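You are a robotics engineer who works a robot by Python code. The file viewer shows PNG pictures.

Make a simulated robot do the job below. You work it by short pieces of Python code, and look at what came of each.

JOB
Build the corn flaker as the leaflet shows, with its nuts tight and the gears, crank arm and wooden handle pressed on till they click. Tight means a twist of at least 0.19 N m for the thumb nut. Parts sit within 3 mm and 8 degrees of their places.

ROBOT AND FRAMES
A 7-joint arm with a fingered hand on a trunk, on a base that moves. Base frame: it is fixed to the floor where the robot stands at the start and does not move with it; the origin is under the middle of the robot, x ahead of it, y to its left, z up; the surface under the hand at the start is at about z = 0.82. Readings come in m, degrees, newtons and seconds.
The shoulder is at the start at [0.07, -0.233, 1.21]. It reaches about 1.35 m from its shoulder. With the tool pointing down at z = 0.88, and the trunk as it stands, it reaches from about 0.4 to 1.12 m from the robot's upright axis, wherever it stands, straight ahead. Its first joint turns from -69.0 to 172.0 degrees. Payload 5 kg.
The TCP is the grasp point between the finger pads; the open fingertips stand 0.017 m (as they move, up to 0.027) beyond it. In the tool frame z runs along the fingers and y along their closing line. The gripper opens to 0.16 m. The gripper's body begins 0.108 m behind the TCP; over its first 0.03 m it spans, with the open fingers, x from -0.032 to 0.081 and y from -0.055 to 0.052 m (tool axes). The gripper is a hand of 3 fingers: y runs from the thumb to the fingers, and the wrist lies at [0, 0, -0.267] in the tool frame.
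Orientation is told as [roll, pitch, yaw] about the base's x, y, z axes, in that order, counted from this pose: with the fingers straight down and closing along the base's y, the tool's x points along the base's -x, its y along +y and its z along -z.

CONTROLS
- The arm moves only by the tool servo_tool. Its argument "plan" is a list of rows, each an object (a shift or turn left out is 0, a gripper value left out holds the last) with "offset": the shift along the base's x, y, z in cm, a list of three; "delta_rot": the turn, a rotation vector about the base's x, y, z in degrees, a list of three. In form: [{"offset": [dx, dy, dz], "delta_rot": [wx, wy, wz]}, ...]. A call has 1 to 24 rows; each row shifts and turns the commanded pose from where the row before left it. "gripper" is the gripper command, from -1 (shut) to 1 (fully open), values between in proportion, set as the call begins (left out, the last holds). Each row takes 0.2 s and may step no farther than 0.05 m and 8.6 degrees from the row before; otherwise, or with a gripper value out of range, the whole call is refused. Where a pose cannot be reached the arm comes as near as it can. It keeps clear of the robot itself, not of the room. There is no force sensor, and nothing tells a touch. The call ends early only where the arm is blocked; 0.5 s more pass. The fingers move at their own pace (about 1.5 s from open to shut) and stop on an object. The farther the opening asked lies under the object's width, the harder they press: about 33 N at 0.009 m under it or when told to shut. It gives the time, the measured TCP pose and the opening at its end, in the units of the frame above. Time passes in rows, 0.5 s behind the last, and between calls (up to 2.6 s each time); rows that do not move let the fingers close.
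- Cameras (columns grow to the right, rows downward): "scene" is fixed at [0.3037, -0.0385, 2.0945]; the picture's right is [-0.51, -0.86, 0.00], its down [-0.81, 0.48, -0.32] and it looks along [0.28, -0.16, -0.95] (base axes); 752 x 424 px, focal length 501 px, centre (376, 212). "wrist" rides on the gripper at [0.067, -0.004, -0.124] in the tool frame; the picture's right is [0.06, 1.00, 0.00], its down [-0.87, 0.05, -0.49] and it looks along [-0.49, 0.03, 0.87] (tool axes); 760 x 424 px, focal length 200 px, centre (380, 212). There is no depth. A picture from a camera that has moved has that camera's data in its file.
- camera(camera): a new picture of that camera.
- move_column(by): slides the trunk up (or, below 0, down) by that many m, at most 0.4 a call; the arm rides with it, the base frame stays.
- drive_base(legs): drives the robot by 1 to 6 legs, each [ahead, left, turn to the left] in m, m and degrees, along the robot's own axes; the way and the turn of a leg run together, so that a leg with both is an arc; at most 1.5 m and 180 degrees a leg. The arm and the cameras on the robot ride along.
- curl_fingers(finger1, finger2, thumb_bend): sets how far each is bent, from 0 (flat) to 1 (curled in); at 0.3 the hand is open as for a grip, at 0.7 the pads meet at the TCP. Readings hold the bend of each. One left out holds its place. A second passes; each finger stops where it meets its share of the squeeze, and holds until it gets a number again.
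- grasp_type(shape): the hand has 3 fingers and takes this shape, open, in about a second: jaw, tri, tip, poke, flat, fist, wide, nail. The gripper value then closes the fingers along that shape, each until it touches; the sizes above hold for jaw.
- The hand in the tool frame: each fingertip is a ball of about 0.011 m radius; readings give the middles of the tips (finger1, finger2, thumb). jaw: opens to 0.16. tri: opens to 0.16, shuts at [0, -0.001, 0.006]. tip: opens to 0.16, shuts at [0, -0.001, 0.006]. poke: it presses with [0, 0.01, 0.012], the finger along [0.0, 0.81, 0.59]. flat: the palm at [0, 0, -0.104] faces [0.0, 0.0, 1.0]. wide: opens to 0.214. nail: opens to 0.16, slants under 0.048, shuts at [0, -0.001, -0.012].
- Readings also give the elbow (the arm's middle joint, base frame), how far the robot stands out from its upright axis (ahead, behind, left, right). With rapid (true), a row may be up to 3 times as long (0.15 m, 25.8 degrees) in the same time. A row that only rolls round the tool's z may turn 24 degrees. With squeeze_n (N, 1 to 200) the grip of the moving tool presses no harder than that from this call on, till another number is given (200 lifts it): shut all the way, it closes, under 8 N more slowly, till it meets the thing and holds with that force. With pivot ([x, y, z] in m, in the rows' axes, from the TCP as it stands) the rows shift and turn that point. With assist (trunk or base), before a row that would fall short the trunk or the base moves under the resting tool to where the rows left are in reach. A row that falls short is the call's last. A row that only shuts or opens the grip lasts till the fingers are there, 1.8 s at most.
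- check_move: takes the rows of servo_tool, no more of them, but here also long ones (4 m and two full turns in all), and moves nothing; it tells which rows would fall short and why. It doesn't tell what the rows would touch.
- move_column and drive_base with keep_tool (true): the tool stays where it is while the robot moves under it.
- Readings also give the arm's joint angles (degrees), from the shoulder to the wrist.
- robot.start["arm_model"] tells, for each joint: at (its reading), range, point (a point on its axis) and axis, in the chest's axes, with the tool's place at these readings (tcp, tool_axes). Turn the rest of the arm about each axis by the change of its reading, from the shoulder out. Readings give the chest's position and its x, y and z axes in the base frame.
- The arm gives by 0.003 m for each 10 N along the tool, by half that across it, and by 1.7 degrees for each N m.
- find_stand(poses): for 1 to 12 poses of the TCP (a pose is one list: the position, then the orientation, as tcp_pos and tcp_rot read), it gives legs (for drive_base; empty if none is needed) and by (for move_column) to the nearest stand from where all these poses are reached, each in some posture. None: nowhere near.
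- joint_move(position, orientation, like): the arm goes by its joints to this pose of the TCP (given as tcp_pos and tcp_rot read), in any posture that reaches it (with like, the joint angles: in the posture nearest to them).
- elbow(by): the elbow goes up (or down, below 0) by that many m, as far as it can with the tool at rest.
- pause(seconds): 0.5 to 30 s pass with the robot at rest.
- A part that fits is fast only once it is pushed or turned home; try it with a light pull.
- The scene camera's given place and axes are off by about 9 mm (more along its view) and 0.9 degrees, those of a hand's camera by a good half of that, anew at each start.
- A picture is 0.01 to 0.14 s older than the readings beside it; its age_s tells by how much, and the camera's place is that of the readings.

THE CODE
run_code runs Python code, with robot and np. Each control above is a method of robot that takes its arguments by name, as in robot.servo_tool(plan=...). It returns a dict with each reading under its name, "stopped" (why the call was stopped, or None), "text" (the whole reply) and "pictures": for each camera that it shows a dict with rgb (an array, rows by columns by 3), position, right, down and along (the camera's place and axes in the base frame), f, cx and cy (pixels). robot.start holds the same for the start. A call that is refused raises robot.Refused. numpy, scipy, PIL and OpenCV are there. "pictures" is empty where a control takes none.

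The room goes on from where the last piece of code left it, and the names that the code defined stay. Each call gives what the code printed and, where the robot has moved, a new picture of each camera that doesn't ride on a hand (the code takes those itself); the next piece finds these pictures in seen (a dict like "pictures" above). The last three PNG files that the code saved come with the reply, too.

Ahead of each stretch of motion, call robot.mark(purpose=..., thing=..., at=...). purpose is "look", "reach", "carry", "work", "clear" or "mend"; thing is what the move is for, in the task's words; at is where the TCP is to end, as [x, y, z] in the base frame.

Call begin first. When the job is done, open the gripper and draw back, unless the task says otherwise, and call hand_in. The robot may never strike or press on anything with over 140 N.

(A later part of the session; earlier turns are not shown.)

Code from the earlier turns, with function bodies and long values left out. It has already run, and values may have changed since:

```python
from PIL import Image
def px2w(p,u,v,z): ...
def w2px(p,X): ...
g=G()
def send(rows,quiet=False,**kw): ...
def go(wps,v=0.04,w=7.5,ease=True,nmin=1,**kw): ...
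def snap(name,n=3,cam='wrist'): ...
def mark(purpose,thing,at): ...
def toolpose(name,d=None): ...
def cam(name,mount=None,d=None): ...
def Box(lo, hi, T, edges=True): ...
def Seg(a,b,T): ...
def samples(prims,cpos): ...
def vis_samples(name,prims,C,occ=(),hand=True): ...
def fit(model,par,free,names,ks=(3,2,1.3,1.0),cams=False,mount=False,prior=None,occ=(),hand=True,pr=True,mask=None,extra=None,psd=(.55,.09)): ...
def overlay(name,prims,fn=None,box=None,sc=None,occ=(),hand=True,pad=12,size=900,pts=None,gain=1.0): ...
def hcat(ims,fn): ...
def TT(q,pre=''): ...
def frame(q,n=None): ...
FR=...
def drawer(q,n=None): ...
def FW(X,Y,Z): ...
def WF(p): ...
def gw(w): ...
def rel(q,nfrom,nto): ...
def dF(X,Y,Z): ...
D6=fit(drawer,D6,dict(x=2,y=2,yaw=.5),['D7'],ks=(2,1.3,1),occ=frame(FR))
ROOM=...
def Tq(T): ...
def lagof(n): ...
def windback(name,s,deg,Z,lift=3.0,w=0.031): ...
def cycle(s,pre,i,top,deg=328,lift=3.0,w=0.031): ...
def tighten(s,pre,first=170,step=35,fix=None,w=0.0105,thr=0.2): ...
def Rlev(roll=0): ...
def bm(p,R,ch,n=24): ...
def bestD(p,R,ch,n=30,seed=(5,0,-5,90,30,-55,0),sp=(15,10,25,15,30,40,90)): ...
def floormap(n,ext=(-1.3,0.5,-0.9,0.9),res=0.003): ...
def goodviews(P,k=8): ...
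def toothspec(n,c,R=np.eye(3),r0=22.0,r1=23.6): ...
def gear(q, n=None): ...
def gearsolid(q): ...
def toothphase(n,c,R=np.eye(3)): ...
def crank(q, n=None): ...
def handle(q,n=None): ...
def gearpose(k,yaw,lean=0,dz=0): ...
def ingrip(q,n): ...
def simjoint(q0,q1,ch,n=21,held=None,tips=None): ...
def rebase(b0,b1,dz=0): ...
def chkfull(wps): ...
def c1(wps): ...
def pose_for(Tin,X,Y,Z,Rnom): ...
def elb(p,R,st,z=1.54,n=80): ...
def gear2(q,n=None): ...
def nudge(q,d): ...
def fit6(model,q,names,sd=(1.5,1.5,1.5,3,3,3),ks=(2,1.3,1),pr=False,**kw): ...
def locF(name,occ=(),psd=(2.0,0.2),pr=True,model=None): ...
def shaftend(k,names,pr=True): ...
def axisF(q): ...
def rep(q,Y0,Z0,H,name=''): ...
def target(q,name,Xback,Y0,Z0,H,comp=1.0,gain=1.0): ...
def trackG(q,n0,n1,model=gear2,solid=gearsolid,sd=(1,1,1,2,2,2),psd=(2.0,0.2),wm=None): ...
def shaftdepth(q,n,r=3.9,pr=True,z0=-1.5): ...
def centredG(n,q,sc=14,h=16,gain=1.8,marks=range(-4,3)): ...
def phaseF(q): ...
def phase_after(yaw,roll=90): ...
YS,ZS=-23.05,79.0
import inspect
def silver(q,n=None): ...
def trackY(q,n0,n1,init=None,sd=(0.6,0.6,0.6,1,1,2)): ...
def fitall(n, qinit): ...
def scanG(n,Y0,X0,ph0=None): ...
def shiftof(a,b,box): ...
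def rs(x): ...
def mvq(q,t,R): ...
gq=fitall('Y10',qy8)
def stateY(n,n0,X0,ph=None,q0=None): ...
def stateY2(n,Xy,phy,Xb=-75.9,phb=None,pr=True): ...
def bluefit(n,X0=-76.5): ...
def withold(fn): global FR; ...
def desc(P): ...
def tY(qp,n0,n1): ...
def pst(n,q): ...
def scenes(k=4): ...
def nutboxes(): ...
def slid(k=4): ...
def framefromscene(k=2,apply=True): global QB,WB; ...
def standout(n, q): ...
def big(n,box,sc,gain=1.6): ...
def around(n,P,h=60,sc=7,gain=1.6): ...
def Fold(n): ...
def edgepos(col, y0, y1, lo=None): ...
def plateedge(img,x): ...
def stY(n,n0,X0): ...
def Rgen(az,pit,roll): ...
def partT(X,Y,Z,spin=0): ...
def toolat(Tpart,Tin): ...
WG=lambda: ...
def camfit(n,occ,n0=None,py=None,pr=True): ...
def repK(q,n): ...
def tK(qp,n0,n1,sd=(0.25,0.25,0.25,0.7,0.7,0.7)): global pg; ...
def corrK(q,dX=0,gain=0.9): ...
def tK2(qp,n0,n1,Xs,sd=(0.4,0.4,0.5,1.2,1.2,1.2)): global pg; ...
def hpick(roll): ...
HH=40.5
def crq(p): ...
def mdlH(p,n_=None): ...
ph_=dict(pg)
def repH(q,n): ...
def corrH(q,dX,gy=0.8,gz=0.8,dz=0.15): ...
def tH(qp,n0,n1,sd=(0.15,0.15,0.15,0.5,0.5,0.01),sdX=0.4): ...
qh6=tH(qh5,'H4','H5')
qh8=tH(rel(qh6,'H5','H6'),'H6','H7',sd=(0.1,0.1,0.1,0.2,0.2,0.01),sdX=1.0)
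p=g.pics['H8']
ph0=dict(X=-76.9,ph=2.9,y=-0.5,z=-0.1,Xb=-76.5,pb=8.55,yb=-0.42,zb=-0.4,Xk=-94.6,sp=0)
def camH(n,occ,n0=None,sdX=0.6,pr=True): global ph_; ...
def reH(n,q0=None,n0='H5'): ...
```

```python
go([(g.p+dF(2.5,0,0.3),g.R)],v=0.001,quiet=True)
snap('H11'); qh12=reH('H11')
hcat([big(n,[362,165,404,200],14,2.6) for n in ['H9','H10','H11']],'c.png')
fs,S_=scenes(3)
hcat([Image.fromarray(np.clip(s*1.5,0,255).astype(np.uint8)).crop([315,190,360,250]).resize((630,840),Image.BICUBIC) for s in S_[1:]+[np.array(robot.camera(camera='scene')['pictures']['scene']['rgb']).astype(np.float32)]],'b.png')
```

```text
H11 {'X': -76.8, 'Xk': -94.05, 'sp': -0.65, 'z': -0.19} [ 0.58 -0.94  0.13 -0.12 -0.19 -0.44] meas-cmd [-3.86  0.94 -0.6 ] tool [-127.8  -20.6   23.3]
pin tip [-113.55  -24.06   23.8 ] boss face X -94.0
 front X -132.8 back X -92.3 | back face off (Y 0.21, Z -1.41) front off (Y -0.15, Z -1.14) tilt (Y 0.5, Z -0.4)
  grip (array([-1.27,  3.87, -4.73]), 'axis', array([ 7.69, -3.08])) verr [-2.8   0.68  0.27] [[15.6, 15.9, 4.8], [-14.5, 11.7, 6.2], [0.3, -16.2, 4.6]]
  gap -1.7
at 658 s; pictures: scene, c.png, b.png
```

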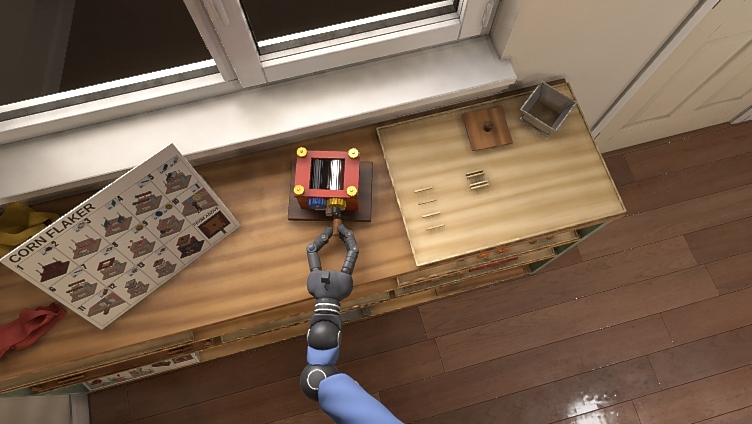

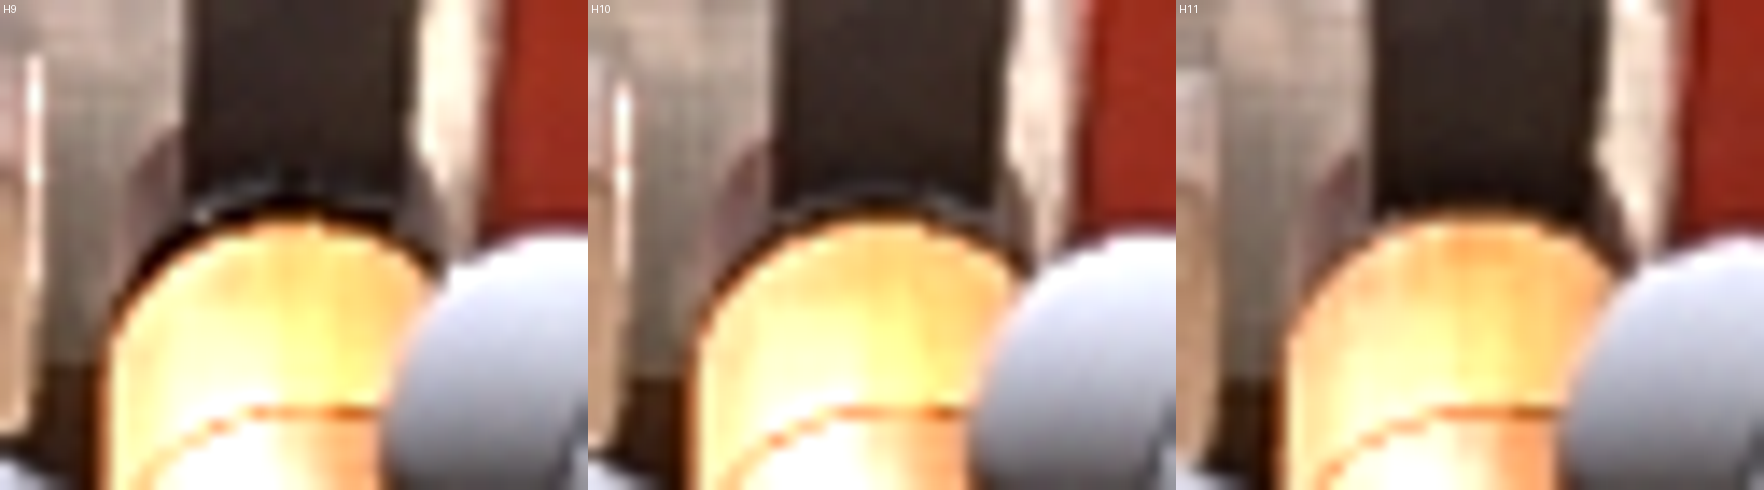

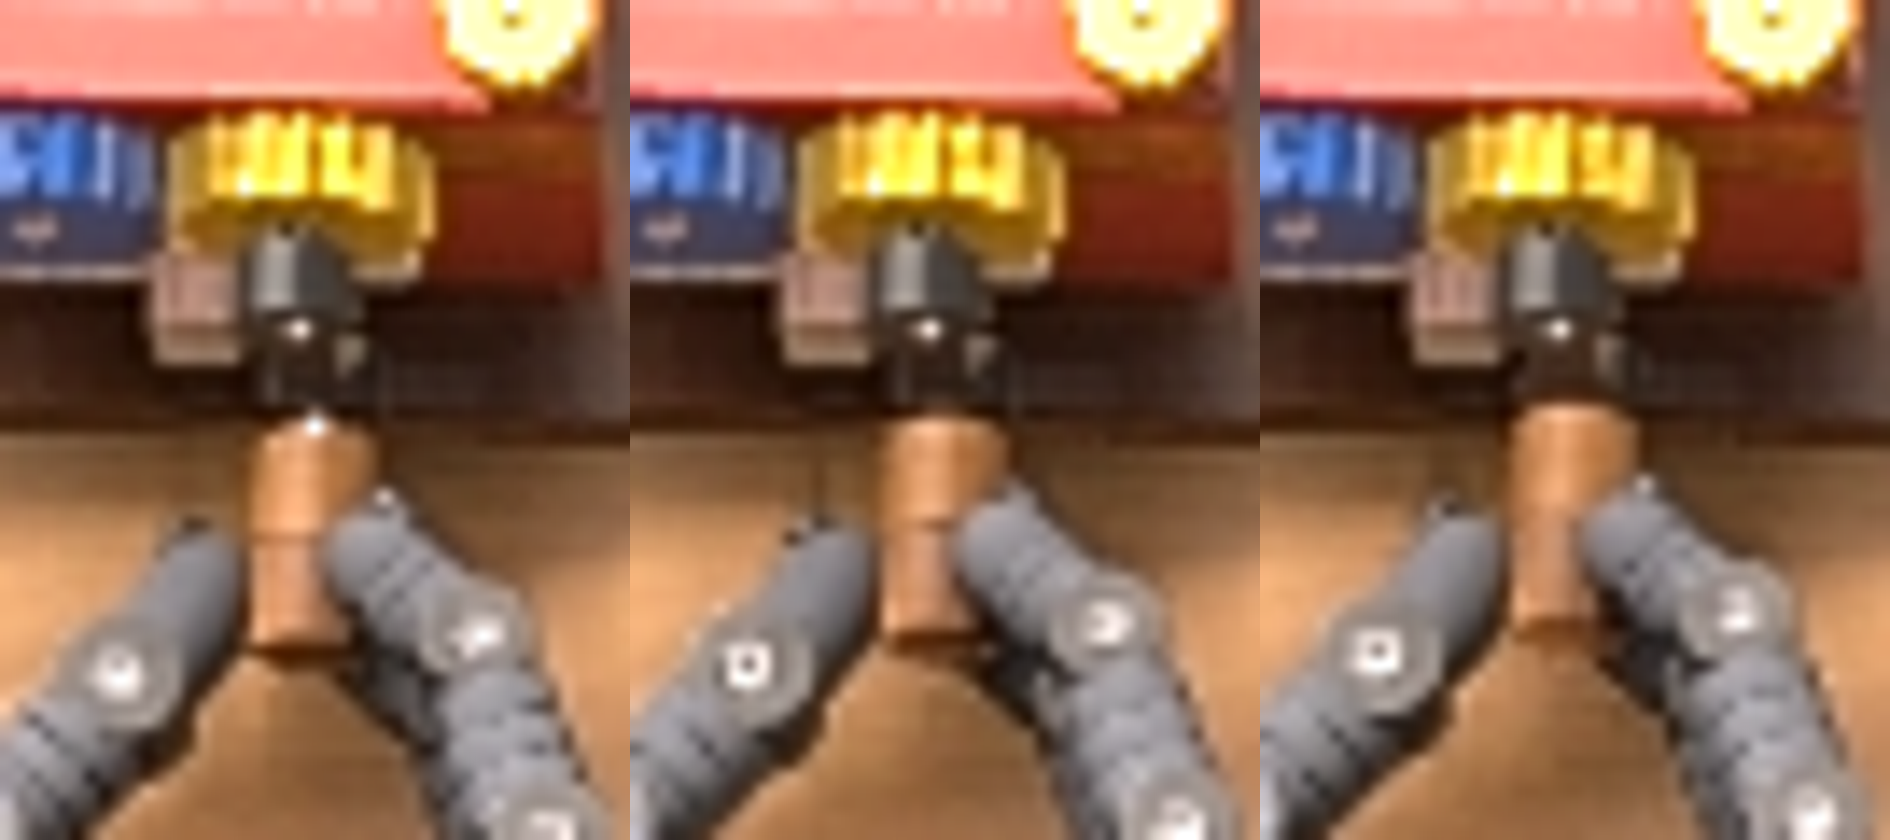

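```python
go([(g.p+dF(2.0,0,0.2),g.R)],v=0.001,quiet=True)
snap('H12'); qh13=reH('H12')
hcat([big(n,[362,165,404,200],14,2.6) for n in ['H10','H11','H12']],'c.png')
def scn(): return np.array(robot.camera(camera='scene')['pictures']['scene']['rgb']).astype(np.float32)
SH11=scenes(1)[1][0]; SH12=np.mean([scn() for i in range(3)],0)
def relsh(A,B): print('handle end',shiftof(A,B,[332,231,341,239]),'seam',shiftof(A,B,[333,224,339,231]),'hub',shiftof(A,B,[331,205,341,216]),'gear',shiftof(A,B,[327,198,347,207]),'nut',shiftof(A,B,nutboxes()[3]))
relsh(SH11,SH12)
```

```text
H12 {'X': -76.76, 'Xk': -93.99, 'sp': -0.62, 'z': -0.25} [ 0.58 -0.85  0.2  -0.06 -0.13 -0.45] meas-cmd [-5.38  1.12 -1.  ] tool [-127.3  -20.4   23.1]
pin tip [-113.49  -24.     23.74] boss face X -94.0
 front X -132.5 back X -92.0 | back face off (Y 0.18, Z -1.56) front off (Y -0.10, Z -1.30) tilt (Y 0.4, Z -0.4)
  grip (array([-1.37,  3.93, -4.87]), 'axis', array([ 7.8 , -3.02])) verr [-4.35  0.84 -0.08] [[15.6, 15.9, 4.8], [-14.5, 11.7, 6.2], [0.3, -16.2, 4.6]]
  gap -2.0
handle end [-0.02  0.03] seam [-0.05  0.1 ] hub [-0.03 -0.  ] gear [ 0.01 -0.05] nut [-0. -0.]
at 658 s; pictures: scene, c.png
```

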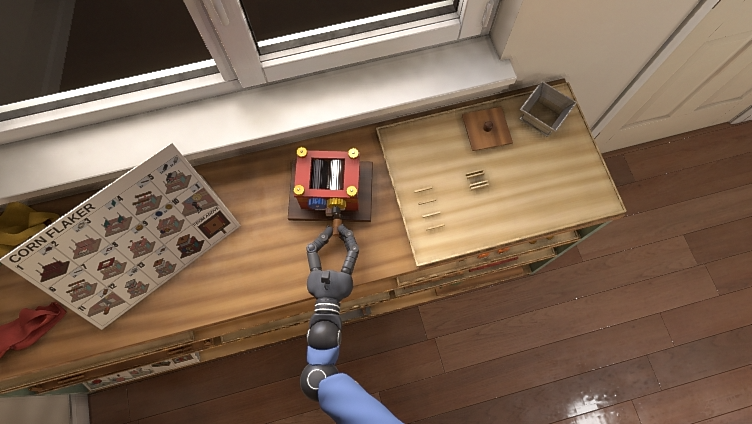

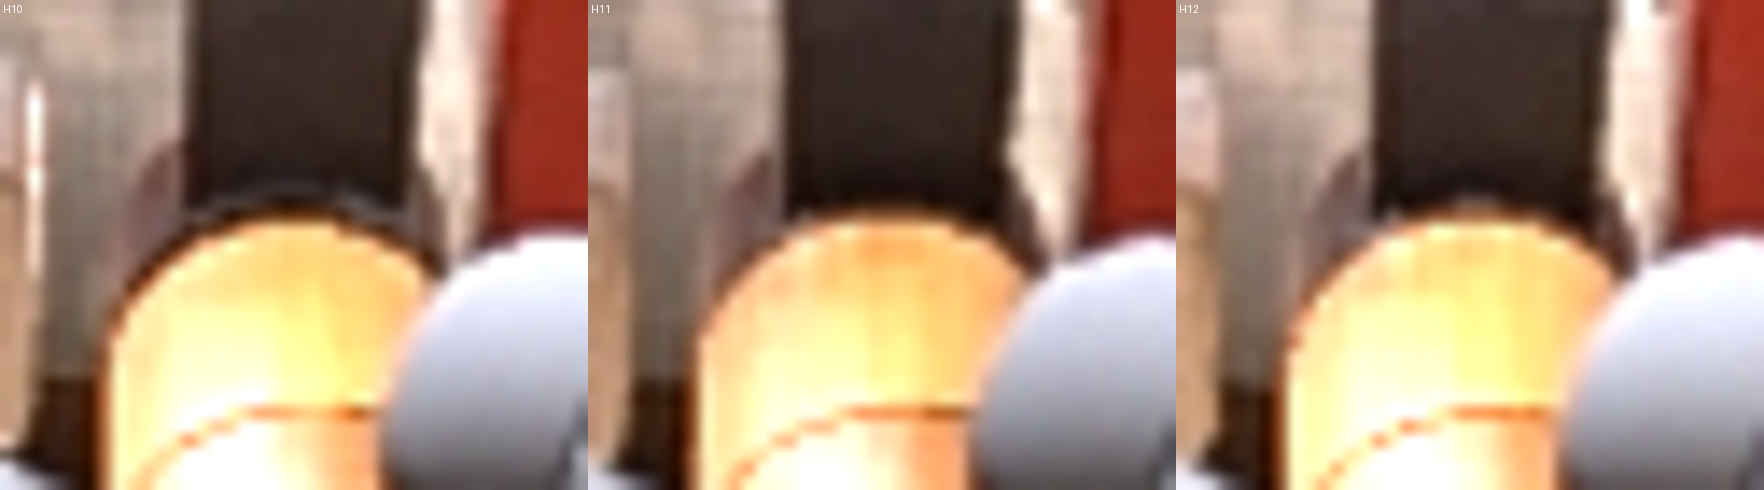

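```python
mark('work','wooden handle',g.p+dF(-7.6,0,0))
go([(g.p+dF(-7.6,0,-0.3),g.R)],v=0.002,quiet=True)
snap('H13'); qh14=reH('H13')
hcat([big(n,[362,165,404,200],14,2.6) for n in ['H10','H12','H13']],'c.png')
SH13=np.mean([scn() for i in range(3)],0); relsh(SH12,SH13)
```

```text
H13 {'X': -76.83, 'Xk': -93.91, 'sp': -1.1, 'z': 0.08} [-0.33 -0.36 -0.7  -0.22 -0.24 -0.4 ] meas-cmd [1.54 0.7  0.8 ] tool [-128.5  -21.4   23.6]
pin tip [-113.41  -24.69   24.07] boss face X -93.9
 front X -133.4 back X -92.9 | back face off (Y -0.04, Z -1.01) front off (Y -0.45, Z -0.99) tilt (Y 0.6, Z -0.0)
  grip (array([-1.12,  3.94, -4.59]), 'axis', array([ 7.98, -3.12])) verr [ 2.03 -0.16  0.67] [[15.6, 15.9, 4.8], [-14.5, 11.7, 6.2], [0.3, -16.2, 4.6]]
  gap -1.0
handle end [0.22 0.3 ] seam [0.42 0.59] hub [0.08 0.03] gear [-0.01  0.01] nut [ 0.   -0.01]
at 660 s; pictures: scene, c.png
```

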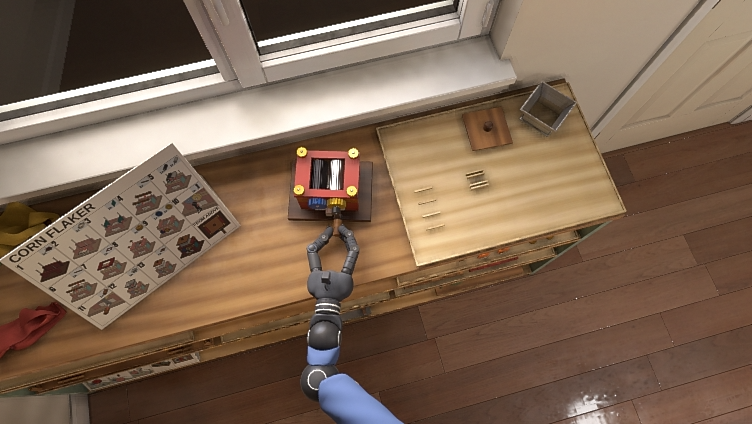

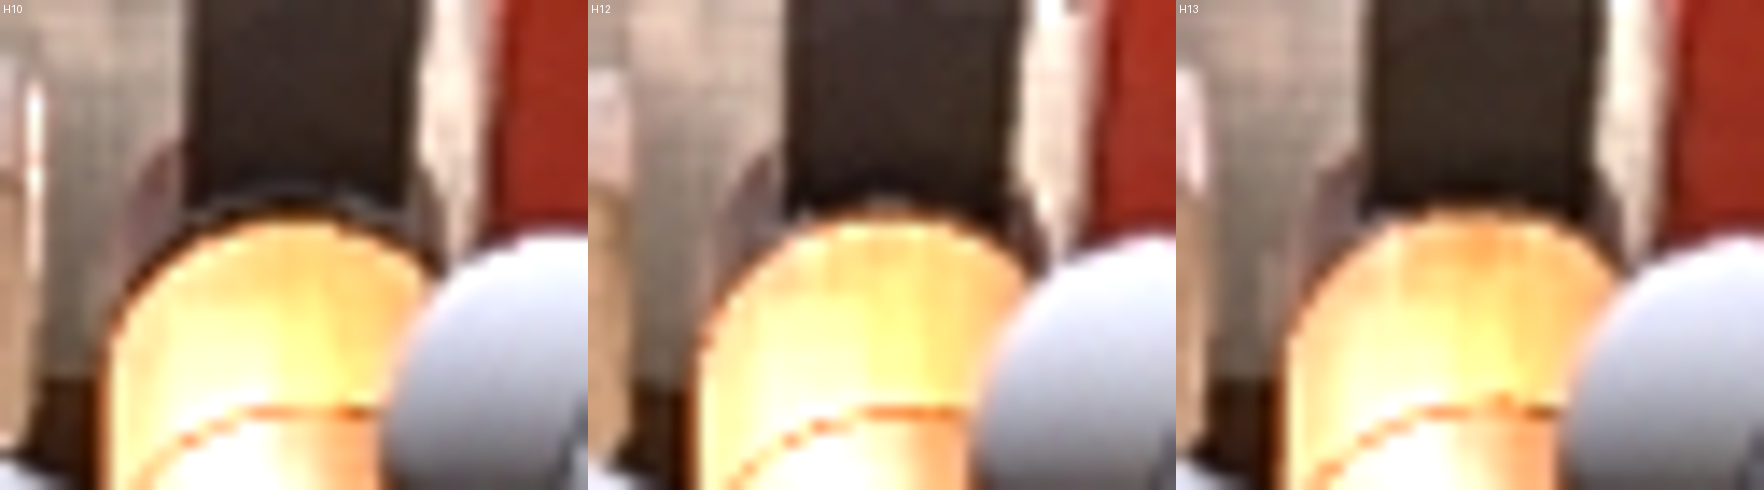

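```python
go([(g.p+dF(-1.2,0.4,-0.9),g.R)],v=0.001,quiet=True)
snap('H14'); qh15=reH('H14')
hcat([big(n,[362,165,404,200],14,2.6) for n in ['H10','H13','H14']],'c.png')
SH14=np.mean([scn() for i in range(3)],0); relsh(SH12,SH14)
```

```text
H14 {'X': -77.88, 'Xk': -94.85, 'sp': -1.19, 'z': -0.06} [ 0.15  0.1  -0.14 -0.07 -0.17 -0.38] meas-cmd [1.19 0.14 1.  ] tool [-129.9  -21.    23.6]
pin tip [-114.35  -24.62   23.93] boss face X -94.9
 front X -134.7 back X -94.2 | back face off (Y 0.29, Z -1.06) front off (Y -0.07, Z -0.78) tilt (Y 0.5, Z -0.4)
  grip (array([-1.1 ,  3.93, -4.52]), 'axis', array([ 7.66, -3.03])) verr [ 1.86 -0.11  1.62] [[15.6, 15.9, 4.8], [-14.5, 11.7, 6.2], [0.3, -16.2, 4.6]]
  gap -0.6
handle end [0.16 0.65] seam [0.24 0.47] hub [0.21 0.08] gear [-0.16  0.45] nut [-0. -0.]
at 660 s; pictures: scene, c.png
```

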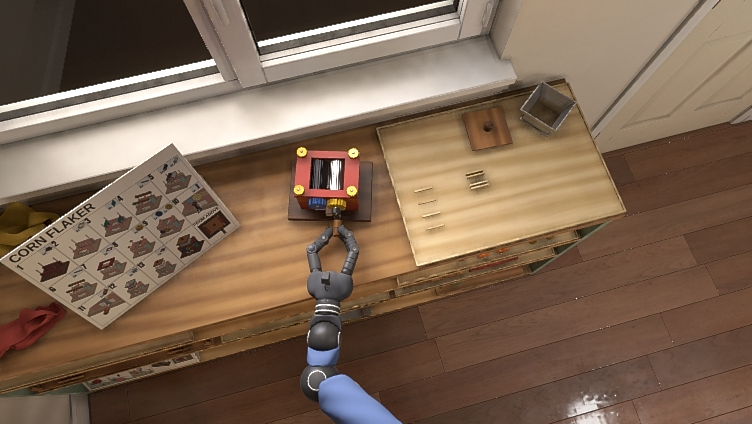

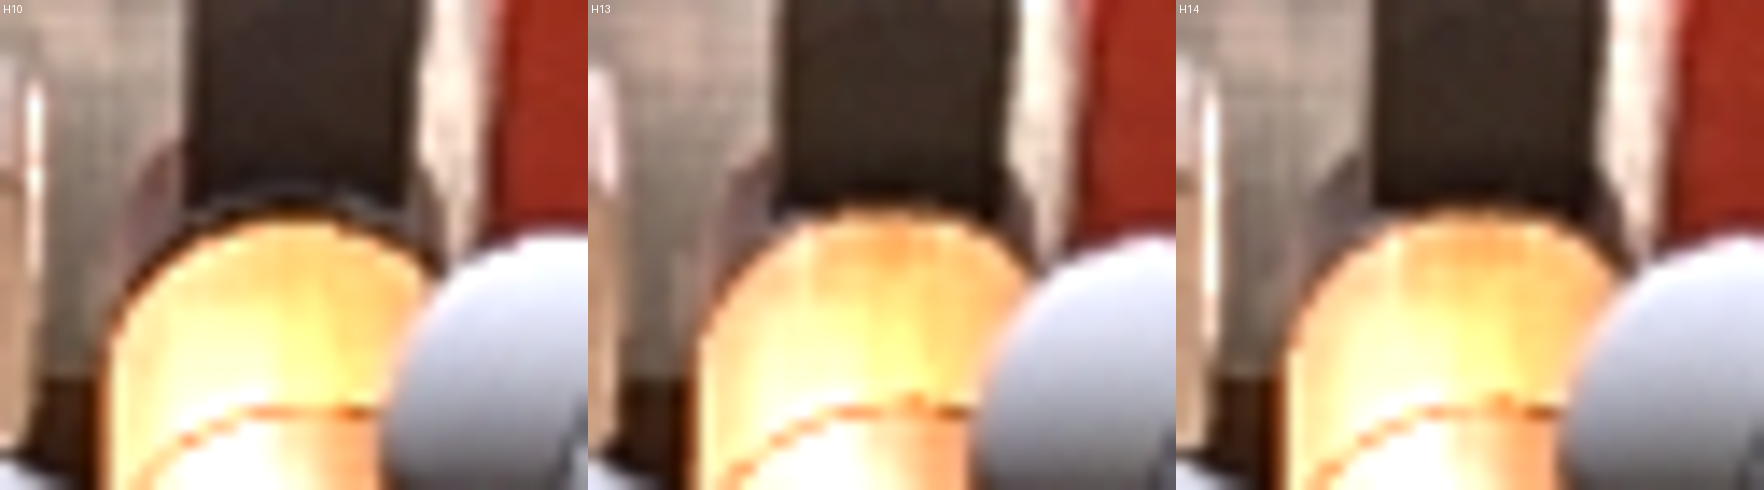

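```python
go([(g.p+dF(4.4,0.6,0),g.R)],v=0.002,quiet=True)
mark('clear','wooden handle',g.p+dF(-45,0,8))
send([{'offset':[0,0,0]}],gripper=gw(0.040),quiet=True)
snap('H15')
q=dict(qh15); q.update(Tq((FW(-134,YS-0.8,24),partT(0,0,0)[1])))
camH('H15',handle(q),sdX=1.0,pr=True); qh16=fit6(handle,q,['H15'],sd=(1,1,1.5,1.5,1.5,0.01),ks=(3,2,1.3,1)); repH(qh16,'H15')
hcat([overlay('H15',mdlH(ph_)+handle(qh16),box=[325,70,445,245],size=1000,gain=1.3),big('H15',[325,70,445,245],5.7,1.6)],'a.png')
```

```text
X=-76.94(0.35) Xk=-94.04(0.37) sp=-0.10(0.14) ph=3.33(0.18) y=0.13(0.08) z=-0.18(0.08) Xb=-76.41(0.30) pb=8.48(0.16) yb=-0.70(0.10) zb=-0.54(0.08)
H15:n2734/0.27
   H15 [-0.17  0.26  0.54 -0.09 -0.16 -0.34]
code207:12: UserWarning: Gimbal lock detected. Setting third angle to zero since it is not possible to uniquely determine all angles.
  r=fit(lambda p,n:model(nudge(q,[p[k] for k in KD])),{k:0.0 for k in KD},dict(zip(KD,sd)),names,ks=ks,pr=pr,**kw); return nudge(q,[r[k] for k in KD])
pin tip [-113.54  -23.01   23.8 ] boss face X -94.0
 front X -135.0 back X -94.5 | back face off (Y 0.03, Z -0.07) front off (Y -0.05, Z -0.24) tilt (Y 0.1, Z 0.2)
  grip (array([-0.96,  3.46, -7.39]), 'axis', array([ 8.29, -2.72])) verr [-0.07  0.31  1.5 ] [[15.4, 31.2, 5.9], [-15.4, 30.7, 5.7], [-0.1, -31.1, 4.9]]
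at 662 s; pictures: scene, a.png
```

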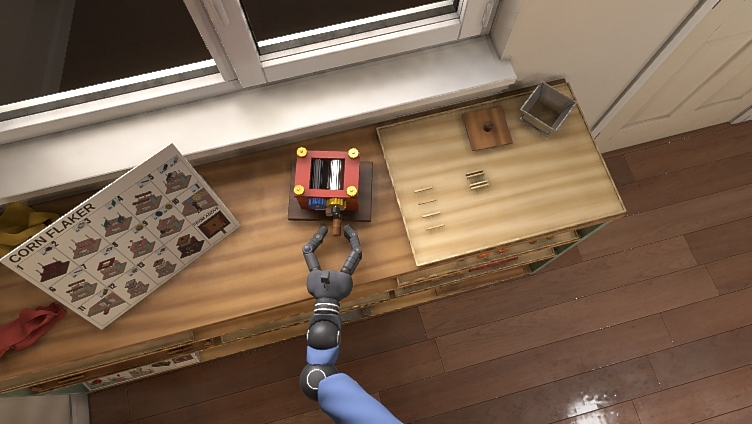

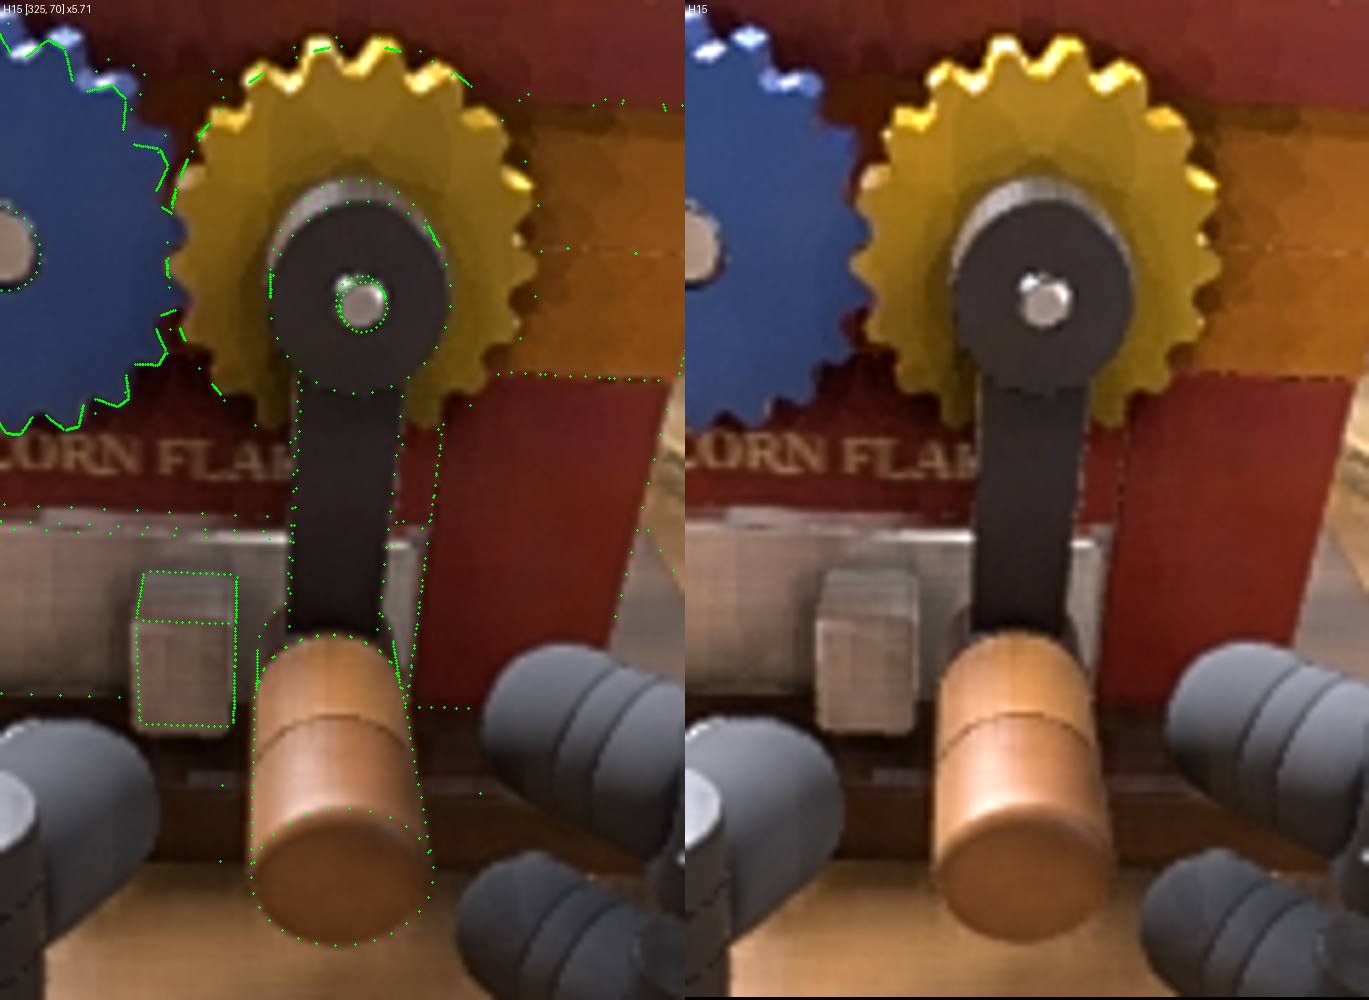

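```python
ROOM['CR']=crank(crq(ph_)); ROOM['HD']=handle(qh16); ROOM['GY']=gearsolid(gq(dict(X=-76.9,ph=3.3,y=0,z=0),YS))
hc=np.array([0.668,-0.795,0.87])
print(goodviews(hc))
a=big('L3',[330,30,540,170],5,1.6).rotate(180); a.save('b.png')
a=big('L2',[380,0,560,80],6,1.6).rotate(180); a.save('c.png')
```

```text
[(0.147, 'Q2', 170, 288, 27), (0.147, 'Q3', 173, 290, 27), (0.16, 'Q1', 188, 271, 31), (0.172, 'V5', 415, 344, 29), (0.18, 'V4', 416, 335, 31), (0.225, 'Y2', 170, 388, 15), (0.226, 'Y3', 171, 388, 15), (0.243, 'Y1', 187, 367, 18)]
at 662 s; pictures: b.png, c.png
```

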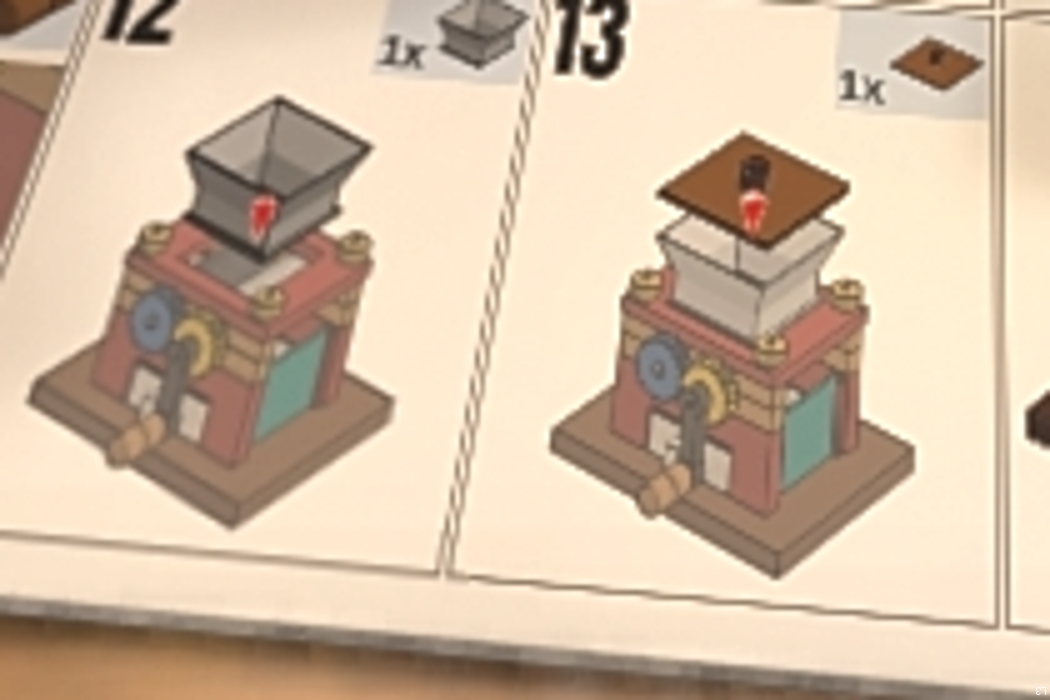

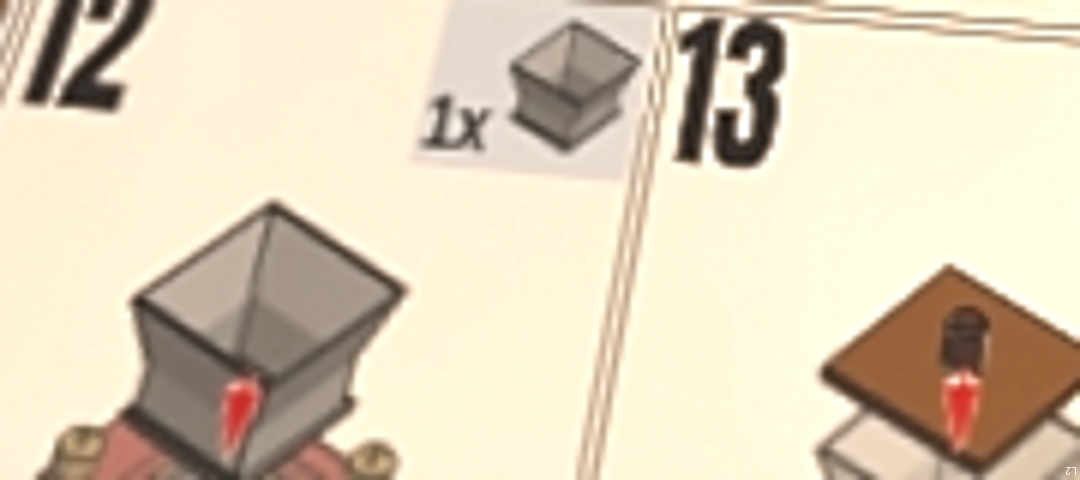

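```python
hcat([around(n,hc,h=125,sc=3.8,gain=1.3) for n in ['Q1','V4']],'a.png')
hcat([around(n,hc,h=110,sc=4.2,gain=1.3) for n in ['Y1','V5']],'b.png')
SH=np.mean([scn() for i in range(4)],0)
Image.fromarray(np.clip(SH*1.3,0,255).astype(np.uint8)).crop([450,70,590,165]).resize((1400,950),Image.BICUBIC).save('c.png')
```

```text
at 662 s; pictures: a.png, b.png, c.png
```

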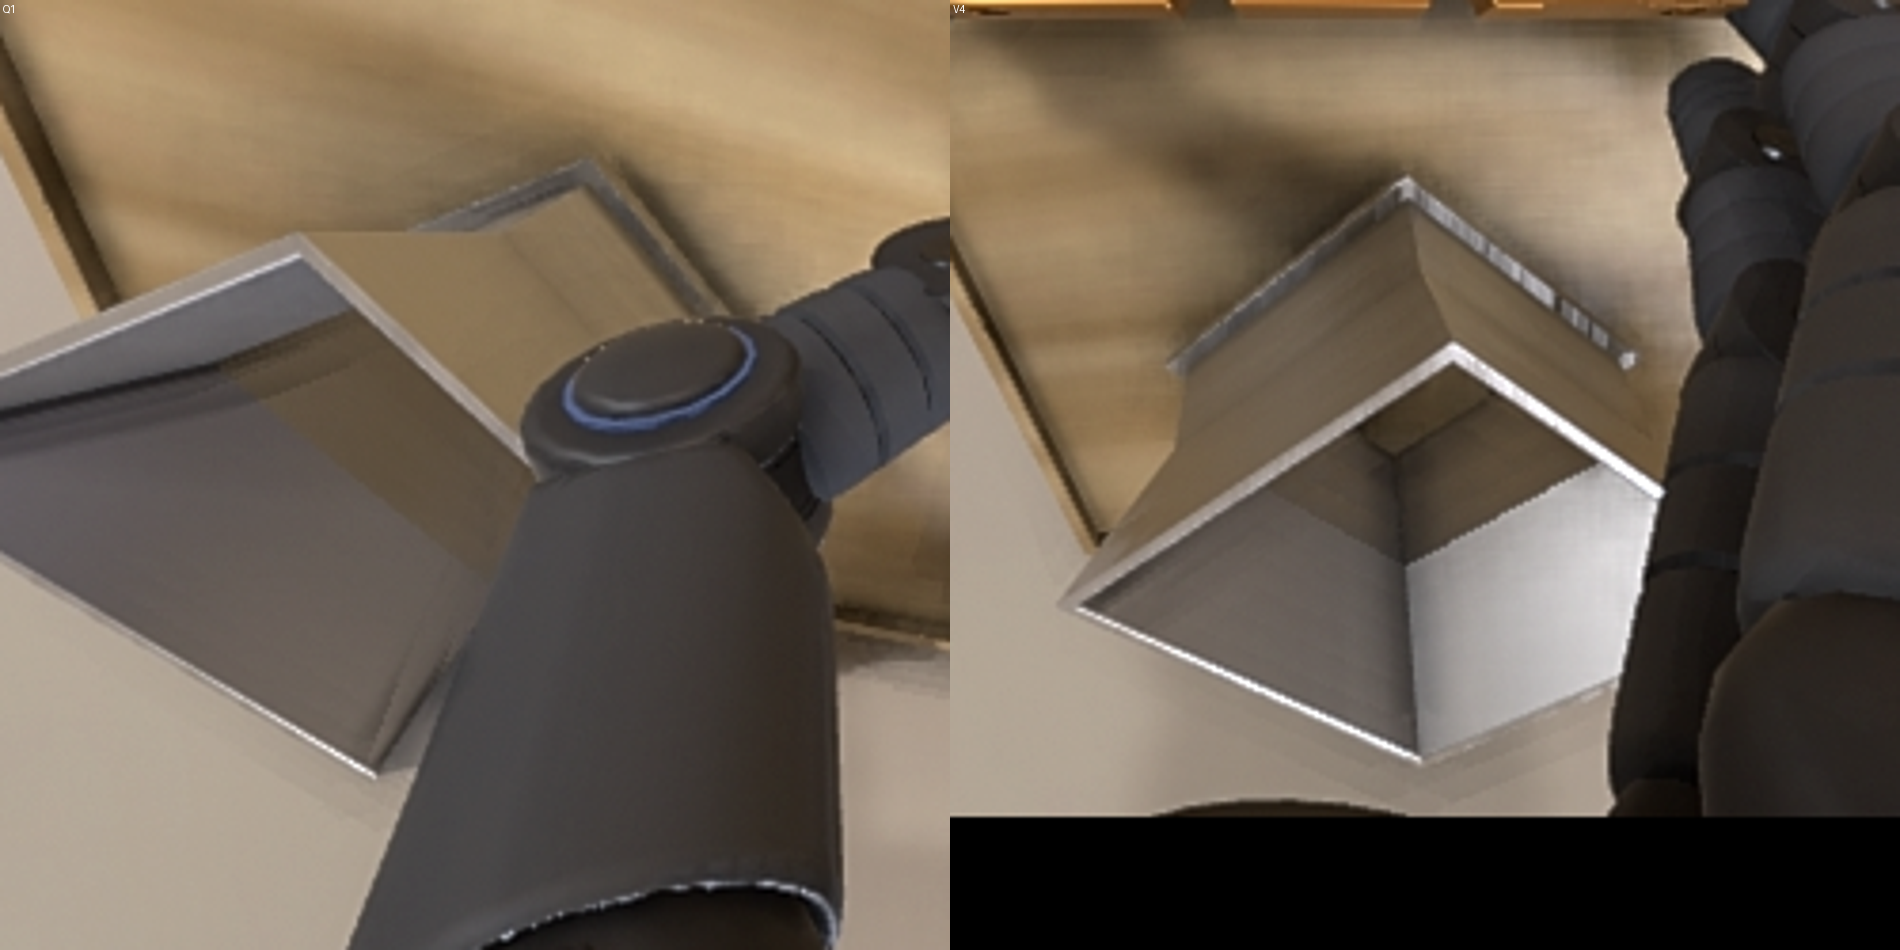

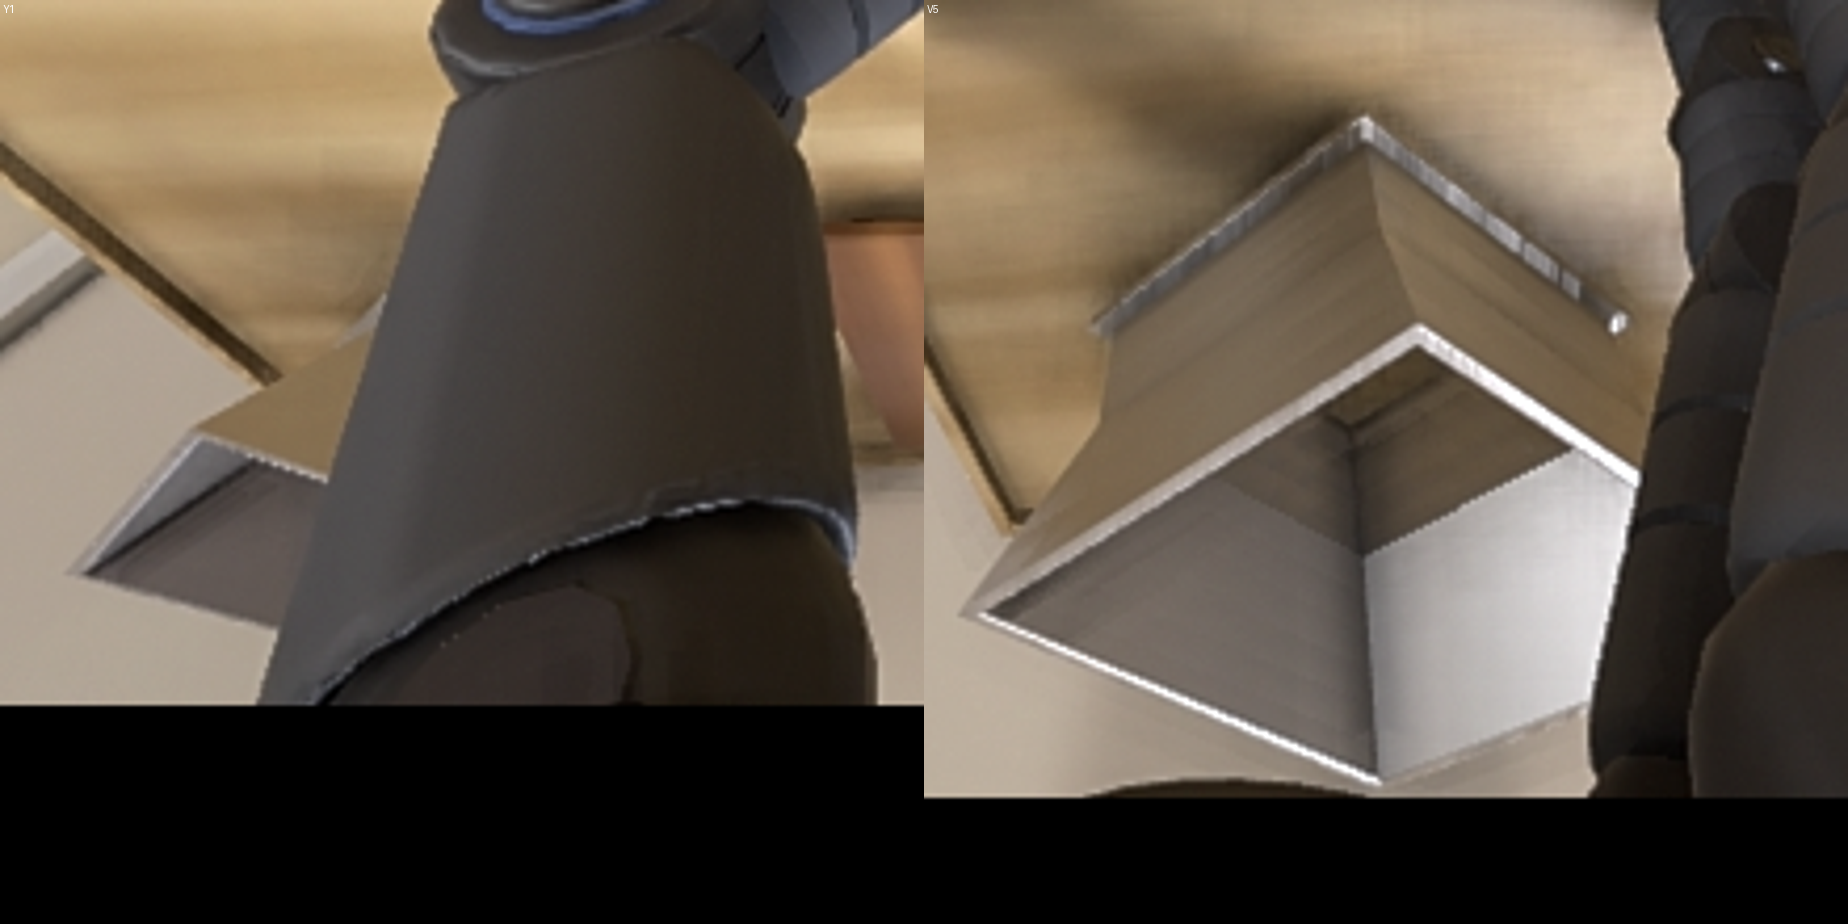

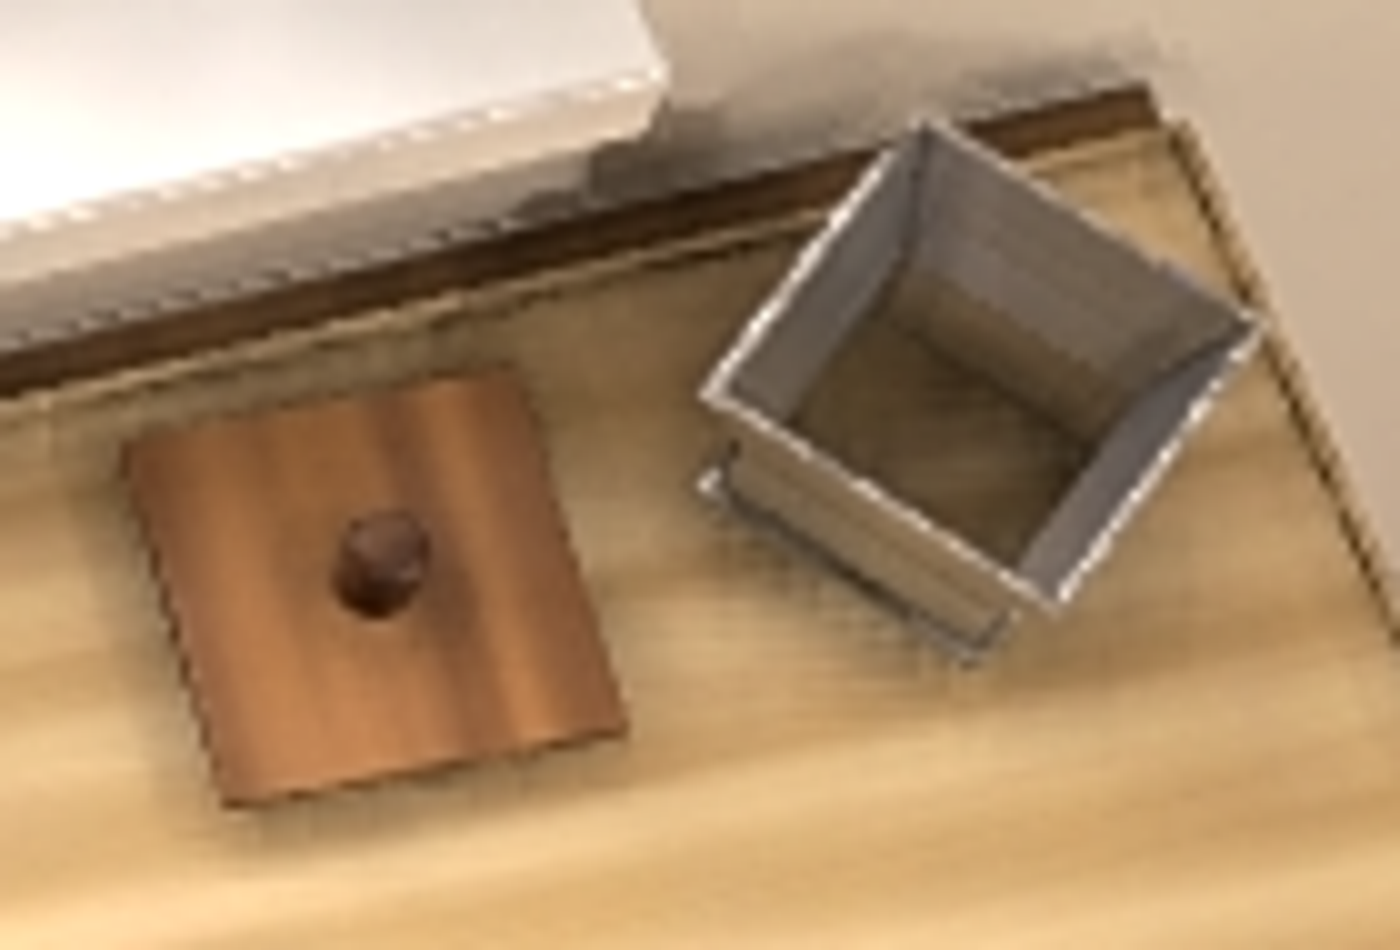

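```python
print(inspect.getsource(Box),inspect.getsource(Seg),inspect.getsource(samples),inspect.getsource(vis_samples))
def org(n,h): u,v=w2px(cam(n),hc); return np.array([int(u-h),int(v-h)])
pk=[]
o=org('V4',125); f=lambda x,y:o+np.array([x-950,y])/3.8
pk+=[('V4','top',0,f(1452,340)),('V4','top',1,f(1057,605)),('V4','top',2,f(1420,765)),('V4','fl0',0,f(1408,178)),('V4','fl1',0,f(1408,192)),('V4','fl1',1,f(1168,367)),('V4','fl1',3,f(1634,364)),('V4','nk',0,f(1420,262)),('V4','nki',2,f(1407,567)),('V4','bi',2,f(1397,457)),('V4','nk',1,f(1178,445)),('V4','nb',0,f(1413,203))]
o=org('V5',110); f=lambda x,y:o+np.array([x-924,y])/4.2
pk+=[('V5','top',0,f(1417,321)),('V5','top',1,f(958,613)),('V5','top',2,f(1380,785)),('V5','fl0',0,f(1365,117)),('V5','fl1',0,f(1365,135)),('V5','fl1',1,f(1090,330)),('V5','nki',2,f(1365,556)),('V5','bi',2,f(1353,425)),('V5','nk',0,f(1380,225)),('V5','nk',1,f(1100,418))]
o=org('Q1',125); f=lambda x,y:o+np.array([x,y])/3.8
pk+=[('Q1','top',0,f(300,233)),('Q1','top',2,f(376,779)),('Q1','fl0',0,f(590,158)),('Q1','nk',0,f(490,231)),('Q1','nb',0,f(582,188))]
g.pics['SH']=dict(g.pics['S4']); g.pics['SH']['rgb']=SH
f=lambda x,y:np.array([450,70])+np.array([x,y])/10
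pk+=[('SH','top',0,f(698,397)),('SH','top',1,f(927,113)),('SH','top',2,f(1268,320)),('SH','top',3,f(1052,612))]
for n,k,i,uv in pk:
    if k=='top': print(n,i,px2w(cam(n),*uv,0.895).round(4) if True else 0)
```

```text
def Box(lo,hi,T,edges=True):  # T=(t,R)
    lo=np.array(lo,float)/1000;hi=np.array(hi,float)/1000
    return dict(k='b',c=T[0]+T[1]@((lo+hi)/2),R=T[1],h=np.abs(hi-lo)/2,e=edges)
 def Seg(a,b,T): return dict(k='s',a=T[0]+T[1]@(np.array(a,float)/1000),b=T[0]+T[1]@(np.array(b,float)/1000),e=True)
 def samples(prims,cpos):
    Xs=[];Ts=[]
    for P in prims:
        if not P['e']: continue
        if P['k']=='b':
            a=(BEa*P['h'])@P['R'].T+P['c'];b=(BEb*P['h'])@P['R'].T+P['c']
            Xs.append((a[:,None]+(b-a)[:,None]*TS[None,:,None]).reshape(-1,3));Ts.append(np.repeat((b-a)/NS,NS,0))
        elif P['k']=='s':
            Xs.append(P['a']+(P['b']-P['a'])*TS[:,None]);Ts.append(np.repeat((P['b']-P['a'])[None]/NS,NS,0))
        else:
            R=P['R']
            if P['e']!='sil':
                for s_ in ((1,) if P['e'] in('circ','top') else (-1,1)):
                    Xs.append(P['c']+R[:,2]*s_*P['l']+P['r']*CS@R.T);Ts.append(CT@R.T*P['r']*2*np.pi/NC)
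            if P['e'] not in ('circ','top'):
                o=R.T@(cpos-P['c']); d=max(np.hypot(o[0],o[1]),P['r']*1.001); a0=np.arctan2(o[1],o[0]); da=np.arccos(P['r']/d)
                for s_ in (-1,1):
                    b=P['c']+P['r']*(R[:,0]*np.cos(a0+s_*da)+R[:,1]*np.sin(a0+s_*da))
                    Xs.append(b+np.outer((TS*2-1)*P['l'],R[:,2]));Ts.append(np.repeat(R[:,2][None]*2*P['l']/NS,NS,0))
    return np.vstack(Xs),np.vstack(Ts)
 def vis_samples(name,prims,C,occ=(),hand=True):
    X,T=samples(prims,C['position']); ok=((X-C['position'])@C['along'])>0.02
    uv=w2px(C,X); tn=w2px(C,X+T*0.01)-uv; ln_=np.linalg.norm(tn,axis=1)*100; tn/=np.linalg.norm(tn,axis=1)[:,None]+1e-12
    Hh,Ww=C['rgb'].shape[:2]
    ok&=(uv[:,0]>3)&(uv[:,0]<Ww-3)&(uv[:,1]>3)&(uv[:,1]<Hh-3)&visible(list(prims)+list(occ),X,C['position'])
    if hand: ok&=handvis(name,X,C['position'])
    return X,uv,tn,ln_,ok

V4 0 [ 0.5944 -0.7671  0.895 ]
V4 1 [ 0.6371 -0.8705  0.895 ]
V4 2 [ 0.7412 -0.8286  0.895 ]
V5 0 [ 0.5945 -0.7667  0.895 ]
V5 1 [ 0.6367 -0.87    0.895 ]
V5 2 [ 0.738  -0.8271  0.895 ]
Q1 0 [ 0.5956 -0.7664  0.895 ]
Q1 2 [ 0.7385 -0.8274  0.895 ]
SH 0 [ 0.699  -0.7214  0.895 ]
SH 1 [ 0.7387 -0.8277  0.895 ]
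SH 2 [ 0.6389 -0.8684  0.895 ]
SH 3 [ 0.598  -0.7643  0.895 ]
at 662 s; pictures: none, as the robot has not moved
```

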